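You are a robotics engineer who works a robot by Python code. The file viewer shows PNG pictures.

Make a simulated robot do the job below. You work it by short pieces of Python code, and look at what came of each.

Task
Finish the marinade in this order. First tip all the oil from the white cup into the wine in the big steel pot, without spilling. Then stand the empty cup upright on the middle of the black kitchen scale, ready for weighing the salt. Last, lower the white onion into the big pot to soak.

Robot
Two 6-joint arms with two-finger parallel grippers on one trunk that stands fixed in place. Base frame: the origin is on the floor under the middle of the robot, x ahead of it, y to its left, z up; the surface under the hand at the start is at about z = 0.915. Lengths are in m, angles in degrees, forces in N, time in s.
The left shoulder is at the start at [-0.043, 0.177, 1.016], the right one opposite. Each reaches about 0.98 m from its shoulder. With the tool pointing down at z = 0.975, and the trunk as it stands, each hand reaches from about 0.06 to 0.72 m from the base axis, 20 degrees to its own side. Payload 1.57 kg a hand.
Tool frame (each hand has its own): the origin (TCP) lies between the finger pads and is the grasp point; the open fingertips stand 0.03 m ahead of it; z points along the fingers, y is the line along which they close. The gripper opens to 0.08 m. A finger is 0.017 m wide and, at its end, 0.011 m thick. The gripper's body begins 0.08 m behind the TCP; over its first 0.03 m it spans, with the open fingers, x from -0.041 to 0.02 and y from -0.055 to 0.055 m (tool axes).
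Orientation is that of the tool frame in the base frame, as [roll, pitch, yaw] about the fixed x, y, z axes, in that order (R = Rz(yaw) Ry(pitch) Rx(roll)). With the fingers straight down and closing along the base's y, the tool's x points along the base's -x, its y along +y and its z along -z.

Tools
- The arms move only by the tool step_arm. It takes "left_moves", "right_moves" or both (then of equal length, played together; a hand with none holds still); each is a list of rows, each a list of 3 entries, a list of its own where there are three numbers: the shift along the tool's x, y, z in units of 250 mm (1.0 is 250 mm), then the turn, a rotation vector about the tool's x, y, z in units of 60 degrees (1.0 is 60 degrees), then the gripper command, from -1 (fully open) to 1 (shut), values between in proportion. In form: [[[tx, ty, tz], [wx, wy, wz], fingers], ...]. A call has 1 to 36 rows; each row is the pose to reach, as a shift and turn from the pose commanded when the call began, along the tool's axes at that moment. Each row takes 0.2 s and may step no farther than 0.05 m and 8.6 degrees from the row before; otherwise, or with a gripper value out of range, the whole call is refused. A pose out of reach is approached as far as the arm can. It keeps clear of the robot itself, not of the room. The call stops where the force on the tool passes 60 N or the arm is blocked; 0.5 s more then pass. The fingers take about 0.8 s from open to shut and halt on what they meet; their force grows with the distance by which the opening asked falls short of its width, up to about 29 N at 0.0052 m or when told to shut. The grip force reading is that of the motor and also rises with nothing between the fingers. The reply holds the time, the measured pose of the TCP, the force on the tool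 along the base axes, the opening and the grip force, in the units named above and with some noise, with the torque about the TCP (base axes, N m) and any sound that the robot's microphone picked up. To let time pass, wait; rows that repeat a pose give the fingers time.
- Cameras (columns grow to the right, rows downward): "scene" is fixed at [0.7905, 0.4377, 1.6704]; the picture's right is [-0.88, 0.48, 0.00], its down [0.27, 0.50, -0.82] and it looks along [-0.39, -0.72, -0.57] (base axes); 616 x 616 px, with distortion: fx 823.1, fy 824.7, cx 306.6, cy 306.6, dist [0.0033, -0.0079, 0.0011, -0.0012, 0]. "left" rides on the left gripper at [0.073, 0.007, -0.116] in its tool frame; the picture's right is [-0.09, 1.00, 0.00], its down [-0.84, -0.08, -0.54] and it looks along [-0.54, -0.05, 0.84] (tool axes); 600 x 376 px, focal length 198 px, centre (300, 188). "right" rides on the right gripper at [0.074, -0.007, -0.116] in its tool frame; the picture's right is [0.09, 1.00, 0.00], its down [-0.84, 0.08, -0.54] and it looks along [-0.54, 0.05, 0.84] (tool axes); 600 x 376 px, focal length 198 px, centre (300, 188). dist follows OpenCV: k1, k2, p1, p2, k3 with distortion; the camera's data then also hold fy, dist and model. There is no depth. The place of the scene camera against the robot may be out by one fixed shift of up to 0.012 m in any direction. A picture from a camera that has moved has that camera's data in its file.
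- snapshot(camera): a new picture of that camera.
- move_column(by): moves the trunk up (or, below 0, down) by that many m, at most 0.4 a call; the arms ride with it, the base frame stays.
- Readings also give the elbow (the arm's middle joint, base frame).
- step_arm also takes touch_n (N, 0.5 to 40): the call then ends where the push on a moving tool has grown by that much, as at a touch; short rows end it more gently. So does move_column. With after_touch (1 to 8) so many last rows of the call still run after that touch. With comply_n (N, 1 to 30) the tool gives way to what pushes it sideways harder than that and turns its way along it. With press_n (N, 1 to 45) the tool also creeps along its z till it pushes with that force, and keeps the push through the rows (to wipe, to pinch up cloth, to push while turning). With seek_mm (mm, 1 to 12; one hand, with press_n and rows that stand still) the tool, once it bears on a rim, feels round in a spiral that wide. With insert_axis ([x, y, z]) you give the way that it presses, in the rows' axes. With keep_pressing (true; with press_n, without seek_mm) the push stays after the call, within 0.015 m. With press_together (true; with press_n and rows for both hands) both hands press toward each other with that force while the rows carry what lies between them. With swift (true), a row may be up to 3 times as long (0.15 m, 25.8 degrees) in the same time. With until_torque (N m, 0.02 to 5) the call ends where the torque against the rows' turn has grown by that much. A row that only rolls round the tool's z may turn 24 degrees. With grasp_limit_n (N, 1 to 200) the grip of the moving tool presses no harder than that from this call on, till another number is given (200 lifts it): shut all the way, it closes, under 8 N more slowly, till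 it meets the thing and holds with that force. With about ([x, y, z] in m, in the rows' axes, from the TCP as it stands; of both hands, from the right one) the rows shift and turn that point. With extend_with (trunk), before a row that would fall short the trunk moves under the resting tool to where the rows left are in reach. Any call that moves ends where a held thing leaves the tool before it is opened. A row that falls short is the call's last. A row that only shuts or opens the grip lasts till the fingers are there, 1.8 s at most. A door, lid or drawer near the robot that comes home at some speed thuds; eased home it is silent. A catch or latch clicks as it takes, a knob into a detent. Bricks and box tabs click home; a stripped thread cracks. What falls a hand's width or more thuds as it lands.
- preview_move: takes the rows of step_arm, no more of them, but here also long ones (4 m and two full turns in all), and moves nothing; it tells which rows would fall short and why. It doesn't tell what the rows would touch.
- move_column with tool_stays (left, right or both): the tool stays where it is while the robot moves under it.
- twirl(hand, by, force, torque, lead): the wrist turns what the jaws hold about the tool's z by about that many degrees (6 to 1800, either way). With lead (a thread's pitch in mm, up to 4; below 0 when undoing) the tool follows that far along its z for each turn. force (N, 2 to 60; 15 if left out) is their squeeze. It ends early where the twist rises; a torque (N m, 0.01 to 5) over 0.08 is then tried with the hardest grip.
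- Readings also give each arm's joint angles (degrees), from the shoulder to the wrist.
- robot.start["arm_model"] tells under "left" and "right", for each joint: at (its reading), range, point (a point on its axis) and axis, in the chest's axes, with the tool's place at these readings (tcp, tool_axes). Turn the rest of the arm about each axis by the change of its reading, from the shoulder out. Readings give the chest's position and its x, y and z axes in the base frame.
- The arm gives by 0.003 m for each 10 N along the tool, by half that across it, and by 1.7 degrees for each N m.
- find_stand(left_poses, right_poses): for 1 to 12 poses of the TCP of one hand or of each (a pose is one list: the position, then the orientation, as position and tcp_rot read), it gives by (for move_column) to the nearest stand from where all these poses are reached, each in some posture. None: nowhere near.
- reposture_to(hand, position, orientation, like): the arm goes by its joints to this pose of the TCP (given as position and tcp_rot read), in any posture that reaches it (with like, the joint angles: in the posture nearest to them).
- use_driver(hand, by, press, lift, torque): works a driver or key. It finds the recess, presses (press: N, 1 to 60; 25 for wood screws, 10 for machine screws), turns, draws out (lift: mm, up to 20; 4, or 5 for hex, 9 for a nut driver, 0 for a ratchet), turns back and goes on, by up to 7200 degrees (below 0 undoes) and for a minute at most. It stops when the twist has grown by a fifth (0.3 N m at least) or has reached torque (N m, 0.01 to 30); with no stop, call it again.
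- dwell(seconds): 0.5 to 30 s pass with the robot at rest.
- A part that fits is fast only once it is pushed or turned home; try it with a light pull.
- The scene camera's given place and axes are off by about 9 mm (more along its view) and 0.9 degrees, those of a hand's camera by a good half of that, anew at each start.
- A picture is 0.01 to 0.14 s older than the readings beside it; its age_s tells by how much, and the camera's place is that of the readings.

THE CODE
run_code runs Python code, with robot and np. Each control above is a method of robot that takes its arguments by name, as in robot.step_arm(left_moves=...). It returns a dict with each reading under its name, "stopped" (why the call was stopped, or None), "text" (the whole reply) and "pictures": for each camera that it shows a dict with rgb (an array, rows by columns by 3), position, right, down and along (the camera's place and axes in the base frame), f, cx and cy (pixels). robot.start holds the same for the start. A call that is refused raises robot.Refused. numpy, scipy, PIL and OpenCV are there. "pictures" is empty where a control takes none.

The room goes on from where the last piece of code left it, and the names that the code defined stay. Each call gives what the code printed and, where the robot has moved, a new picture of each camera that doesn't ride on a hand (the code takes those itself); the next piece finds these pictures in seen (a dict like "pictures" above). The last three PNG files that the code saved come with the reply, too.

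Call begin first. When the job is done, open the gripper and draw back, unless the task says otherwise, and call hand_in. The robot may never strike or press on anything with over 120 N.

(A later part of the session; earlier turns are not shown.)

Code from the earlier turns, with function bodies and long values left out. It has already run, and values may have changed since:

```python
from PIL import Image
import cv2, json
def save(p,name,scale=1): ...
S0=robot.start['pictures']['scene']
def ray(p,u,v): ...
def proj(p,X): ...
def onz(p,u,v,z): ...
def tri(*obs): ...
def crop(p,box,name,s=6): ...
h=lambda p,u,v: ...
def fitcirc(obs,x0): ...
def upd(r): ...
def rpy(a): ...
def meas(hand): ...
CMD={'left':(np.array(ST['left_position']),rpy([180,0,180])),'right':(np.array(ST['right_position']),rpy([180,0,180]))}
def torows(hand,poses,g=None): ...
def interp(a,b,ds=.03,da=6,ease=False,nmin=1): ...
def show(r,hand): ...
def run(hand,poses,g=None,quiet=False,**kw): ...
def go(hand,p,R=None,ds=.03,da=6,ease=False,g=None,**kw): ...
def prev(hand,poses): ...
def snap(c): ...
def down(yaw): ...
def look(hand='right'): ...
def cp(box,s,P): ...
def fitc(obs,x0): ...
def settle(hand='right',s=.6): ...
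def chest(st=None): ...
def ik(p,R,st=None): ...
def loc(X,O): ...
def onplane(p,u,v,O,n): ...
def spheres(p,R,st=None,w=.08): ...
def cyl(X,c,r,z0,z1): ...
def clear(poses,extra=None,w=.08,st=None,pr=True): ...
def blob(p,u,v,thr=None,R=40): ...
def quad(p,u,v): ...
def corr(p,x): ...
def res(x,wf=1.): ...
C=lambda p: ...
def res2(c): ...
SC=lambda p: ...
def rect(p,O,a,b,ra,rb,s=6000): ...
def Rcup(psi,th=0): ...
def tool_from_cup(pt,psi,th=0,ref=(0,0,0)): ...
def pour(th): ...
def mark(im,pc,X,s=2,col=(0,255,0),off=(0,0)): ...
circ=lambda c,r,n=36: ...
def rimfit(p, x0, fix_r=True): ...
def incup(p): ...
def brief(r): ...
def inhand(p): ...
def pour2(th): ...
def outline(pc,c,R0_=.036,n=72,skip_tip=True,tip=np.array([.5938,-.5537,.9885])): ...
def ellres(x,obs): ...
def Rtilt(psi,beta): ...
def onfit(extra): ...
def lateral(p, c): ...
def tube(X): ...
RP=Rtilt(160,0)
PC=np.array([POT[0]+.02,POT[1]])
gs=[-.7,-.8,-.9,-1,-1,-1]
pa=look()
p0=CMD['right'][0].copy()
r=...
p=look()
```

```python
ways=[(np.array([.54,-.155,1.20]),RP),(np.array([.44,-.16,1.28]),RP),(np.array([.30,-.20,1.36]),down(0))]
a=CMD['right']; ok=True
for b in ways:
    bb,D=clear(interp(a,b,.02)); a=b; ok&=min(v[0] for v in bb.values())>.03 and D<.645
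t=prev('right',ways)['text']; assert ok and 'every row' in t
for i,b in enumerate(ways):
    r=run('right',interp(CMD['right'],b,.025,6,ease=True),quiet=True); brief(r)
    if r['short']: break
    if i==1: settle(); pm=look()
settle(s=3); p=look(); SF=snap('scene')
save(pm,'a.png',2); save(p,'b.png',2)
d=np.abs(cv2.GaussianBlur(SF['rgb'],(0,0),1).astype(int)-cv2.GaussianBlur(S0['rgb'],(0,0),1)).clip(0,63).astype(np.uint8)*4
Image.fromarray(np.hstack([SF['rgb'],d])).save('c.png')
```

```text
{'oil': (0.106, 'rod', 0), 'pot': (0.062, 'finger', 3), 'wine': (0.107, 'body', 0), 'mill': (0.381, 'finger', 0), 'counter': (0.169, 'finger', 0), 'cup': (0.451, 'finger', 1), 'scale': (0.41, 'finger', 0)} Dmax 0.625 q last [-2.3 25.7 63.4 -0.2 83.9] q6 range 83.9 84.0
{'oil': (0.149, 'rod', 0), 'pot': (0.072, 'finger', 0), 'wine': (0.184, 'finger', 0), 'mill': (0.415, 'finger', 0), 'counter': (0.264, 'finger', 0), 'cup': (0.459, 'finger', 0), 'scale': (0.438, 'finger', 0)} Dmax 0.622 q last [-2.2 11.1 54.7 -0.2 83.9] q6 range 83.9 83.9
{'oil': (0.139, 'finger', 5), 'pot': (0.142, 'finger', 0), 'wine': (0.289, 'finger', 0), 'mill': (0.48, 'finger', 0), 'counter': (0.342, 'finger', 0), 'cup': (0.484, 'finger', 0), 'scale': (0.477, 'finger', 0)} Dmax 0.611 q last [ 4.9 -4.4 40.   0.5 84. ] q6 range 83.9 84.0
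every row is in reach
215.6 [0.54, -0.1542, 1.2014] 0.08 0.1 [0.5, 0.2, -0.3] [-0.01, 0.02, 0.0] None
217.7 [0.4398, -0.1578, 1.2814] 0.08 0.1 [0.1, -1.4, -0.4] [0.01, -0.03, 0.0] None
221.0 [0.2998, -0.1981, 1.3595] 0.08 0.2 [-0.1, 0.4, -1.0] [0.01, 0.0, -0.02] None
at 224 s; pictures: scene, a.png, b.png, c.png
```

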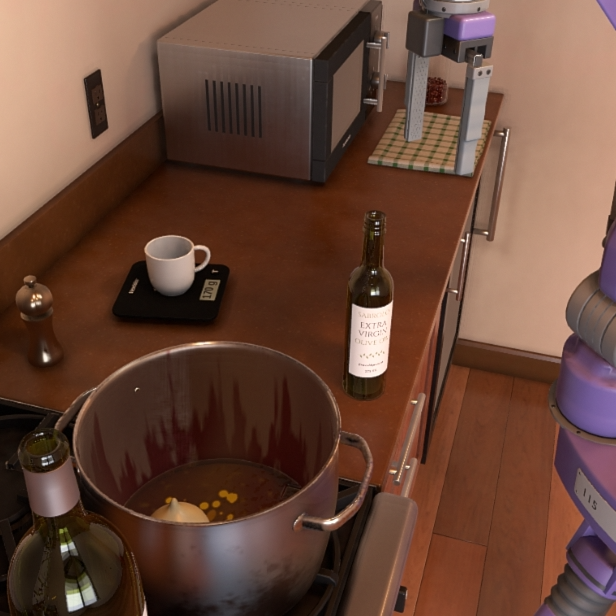

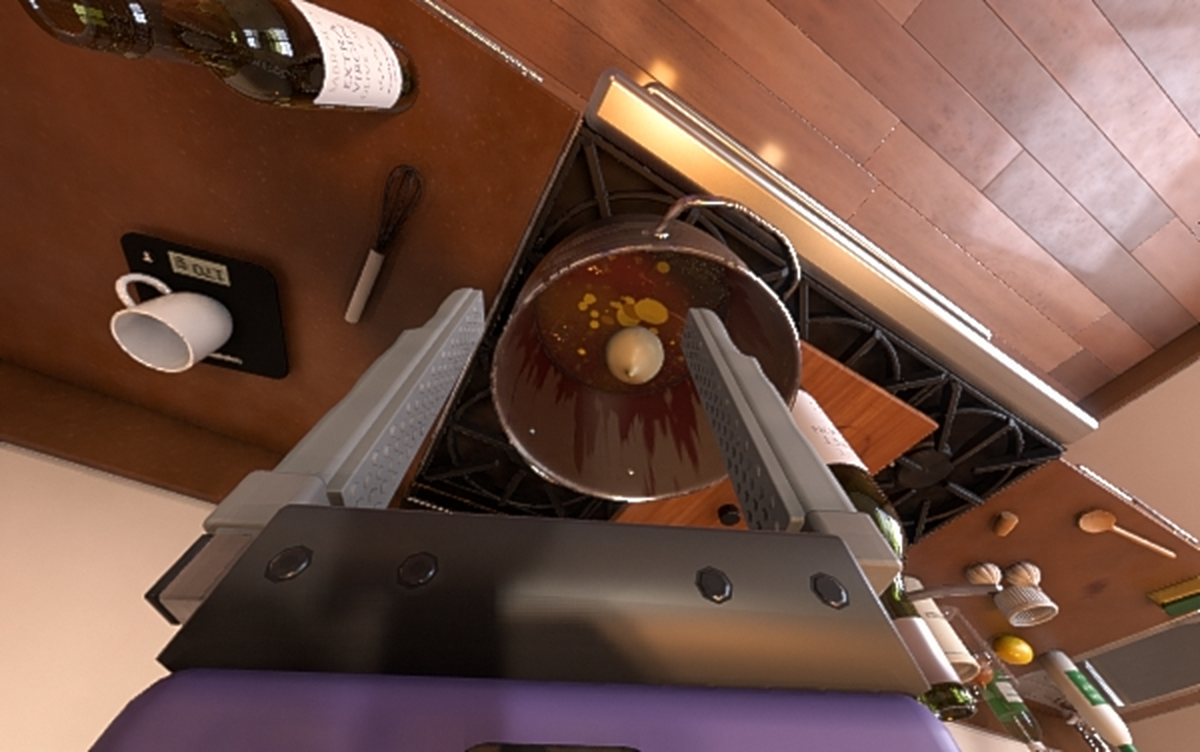

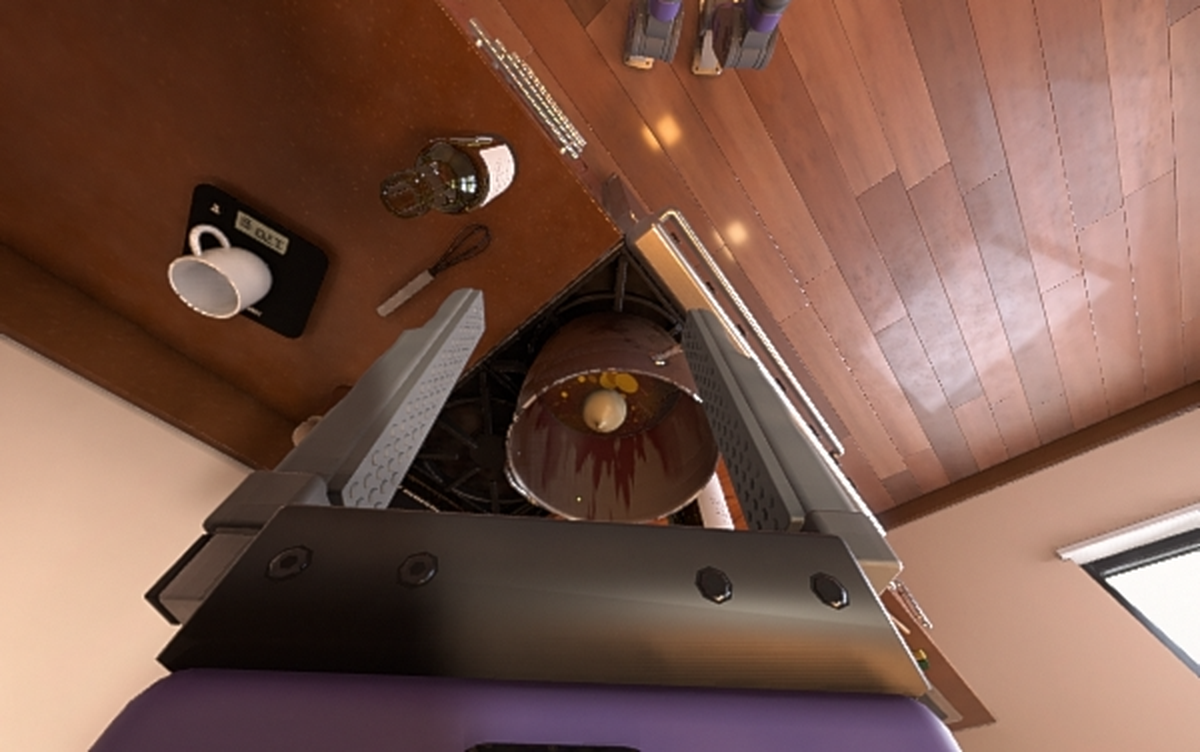

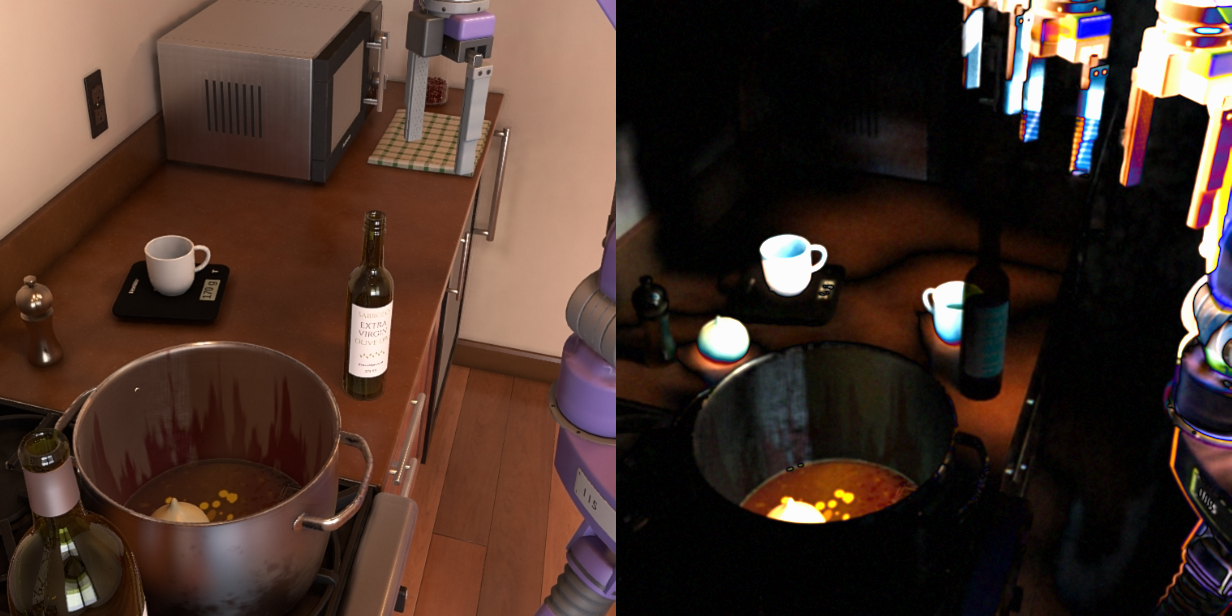

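Request:
hand_in()

```text
Handed in.
```

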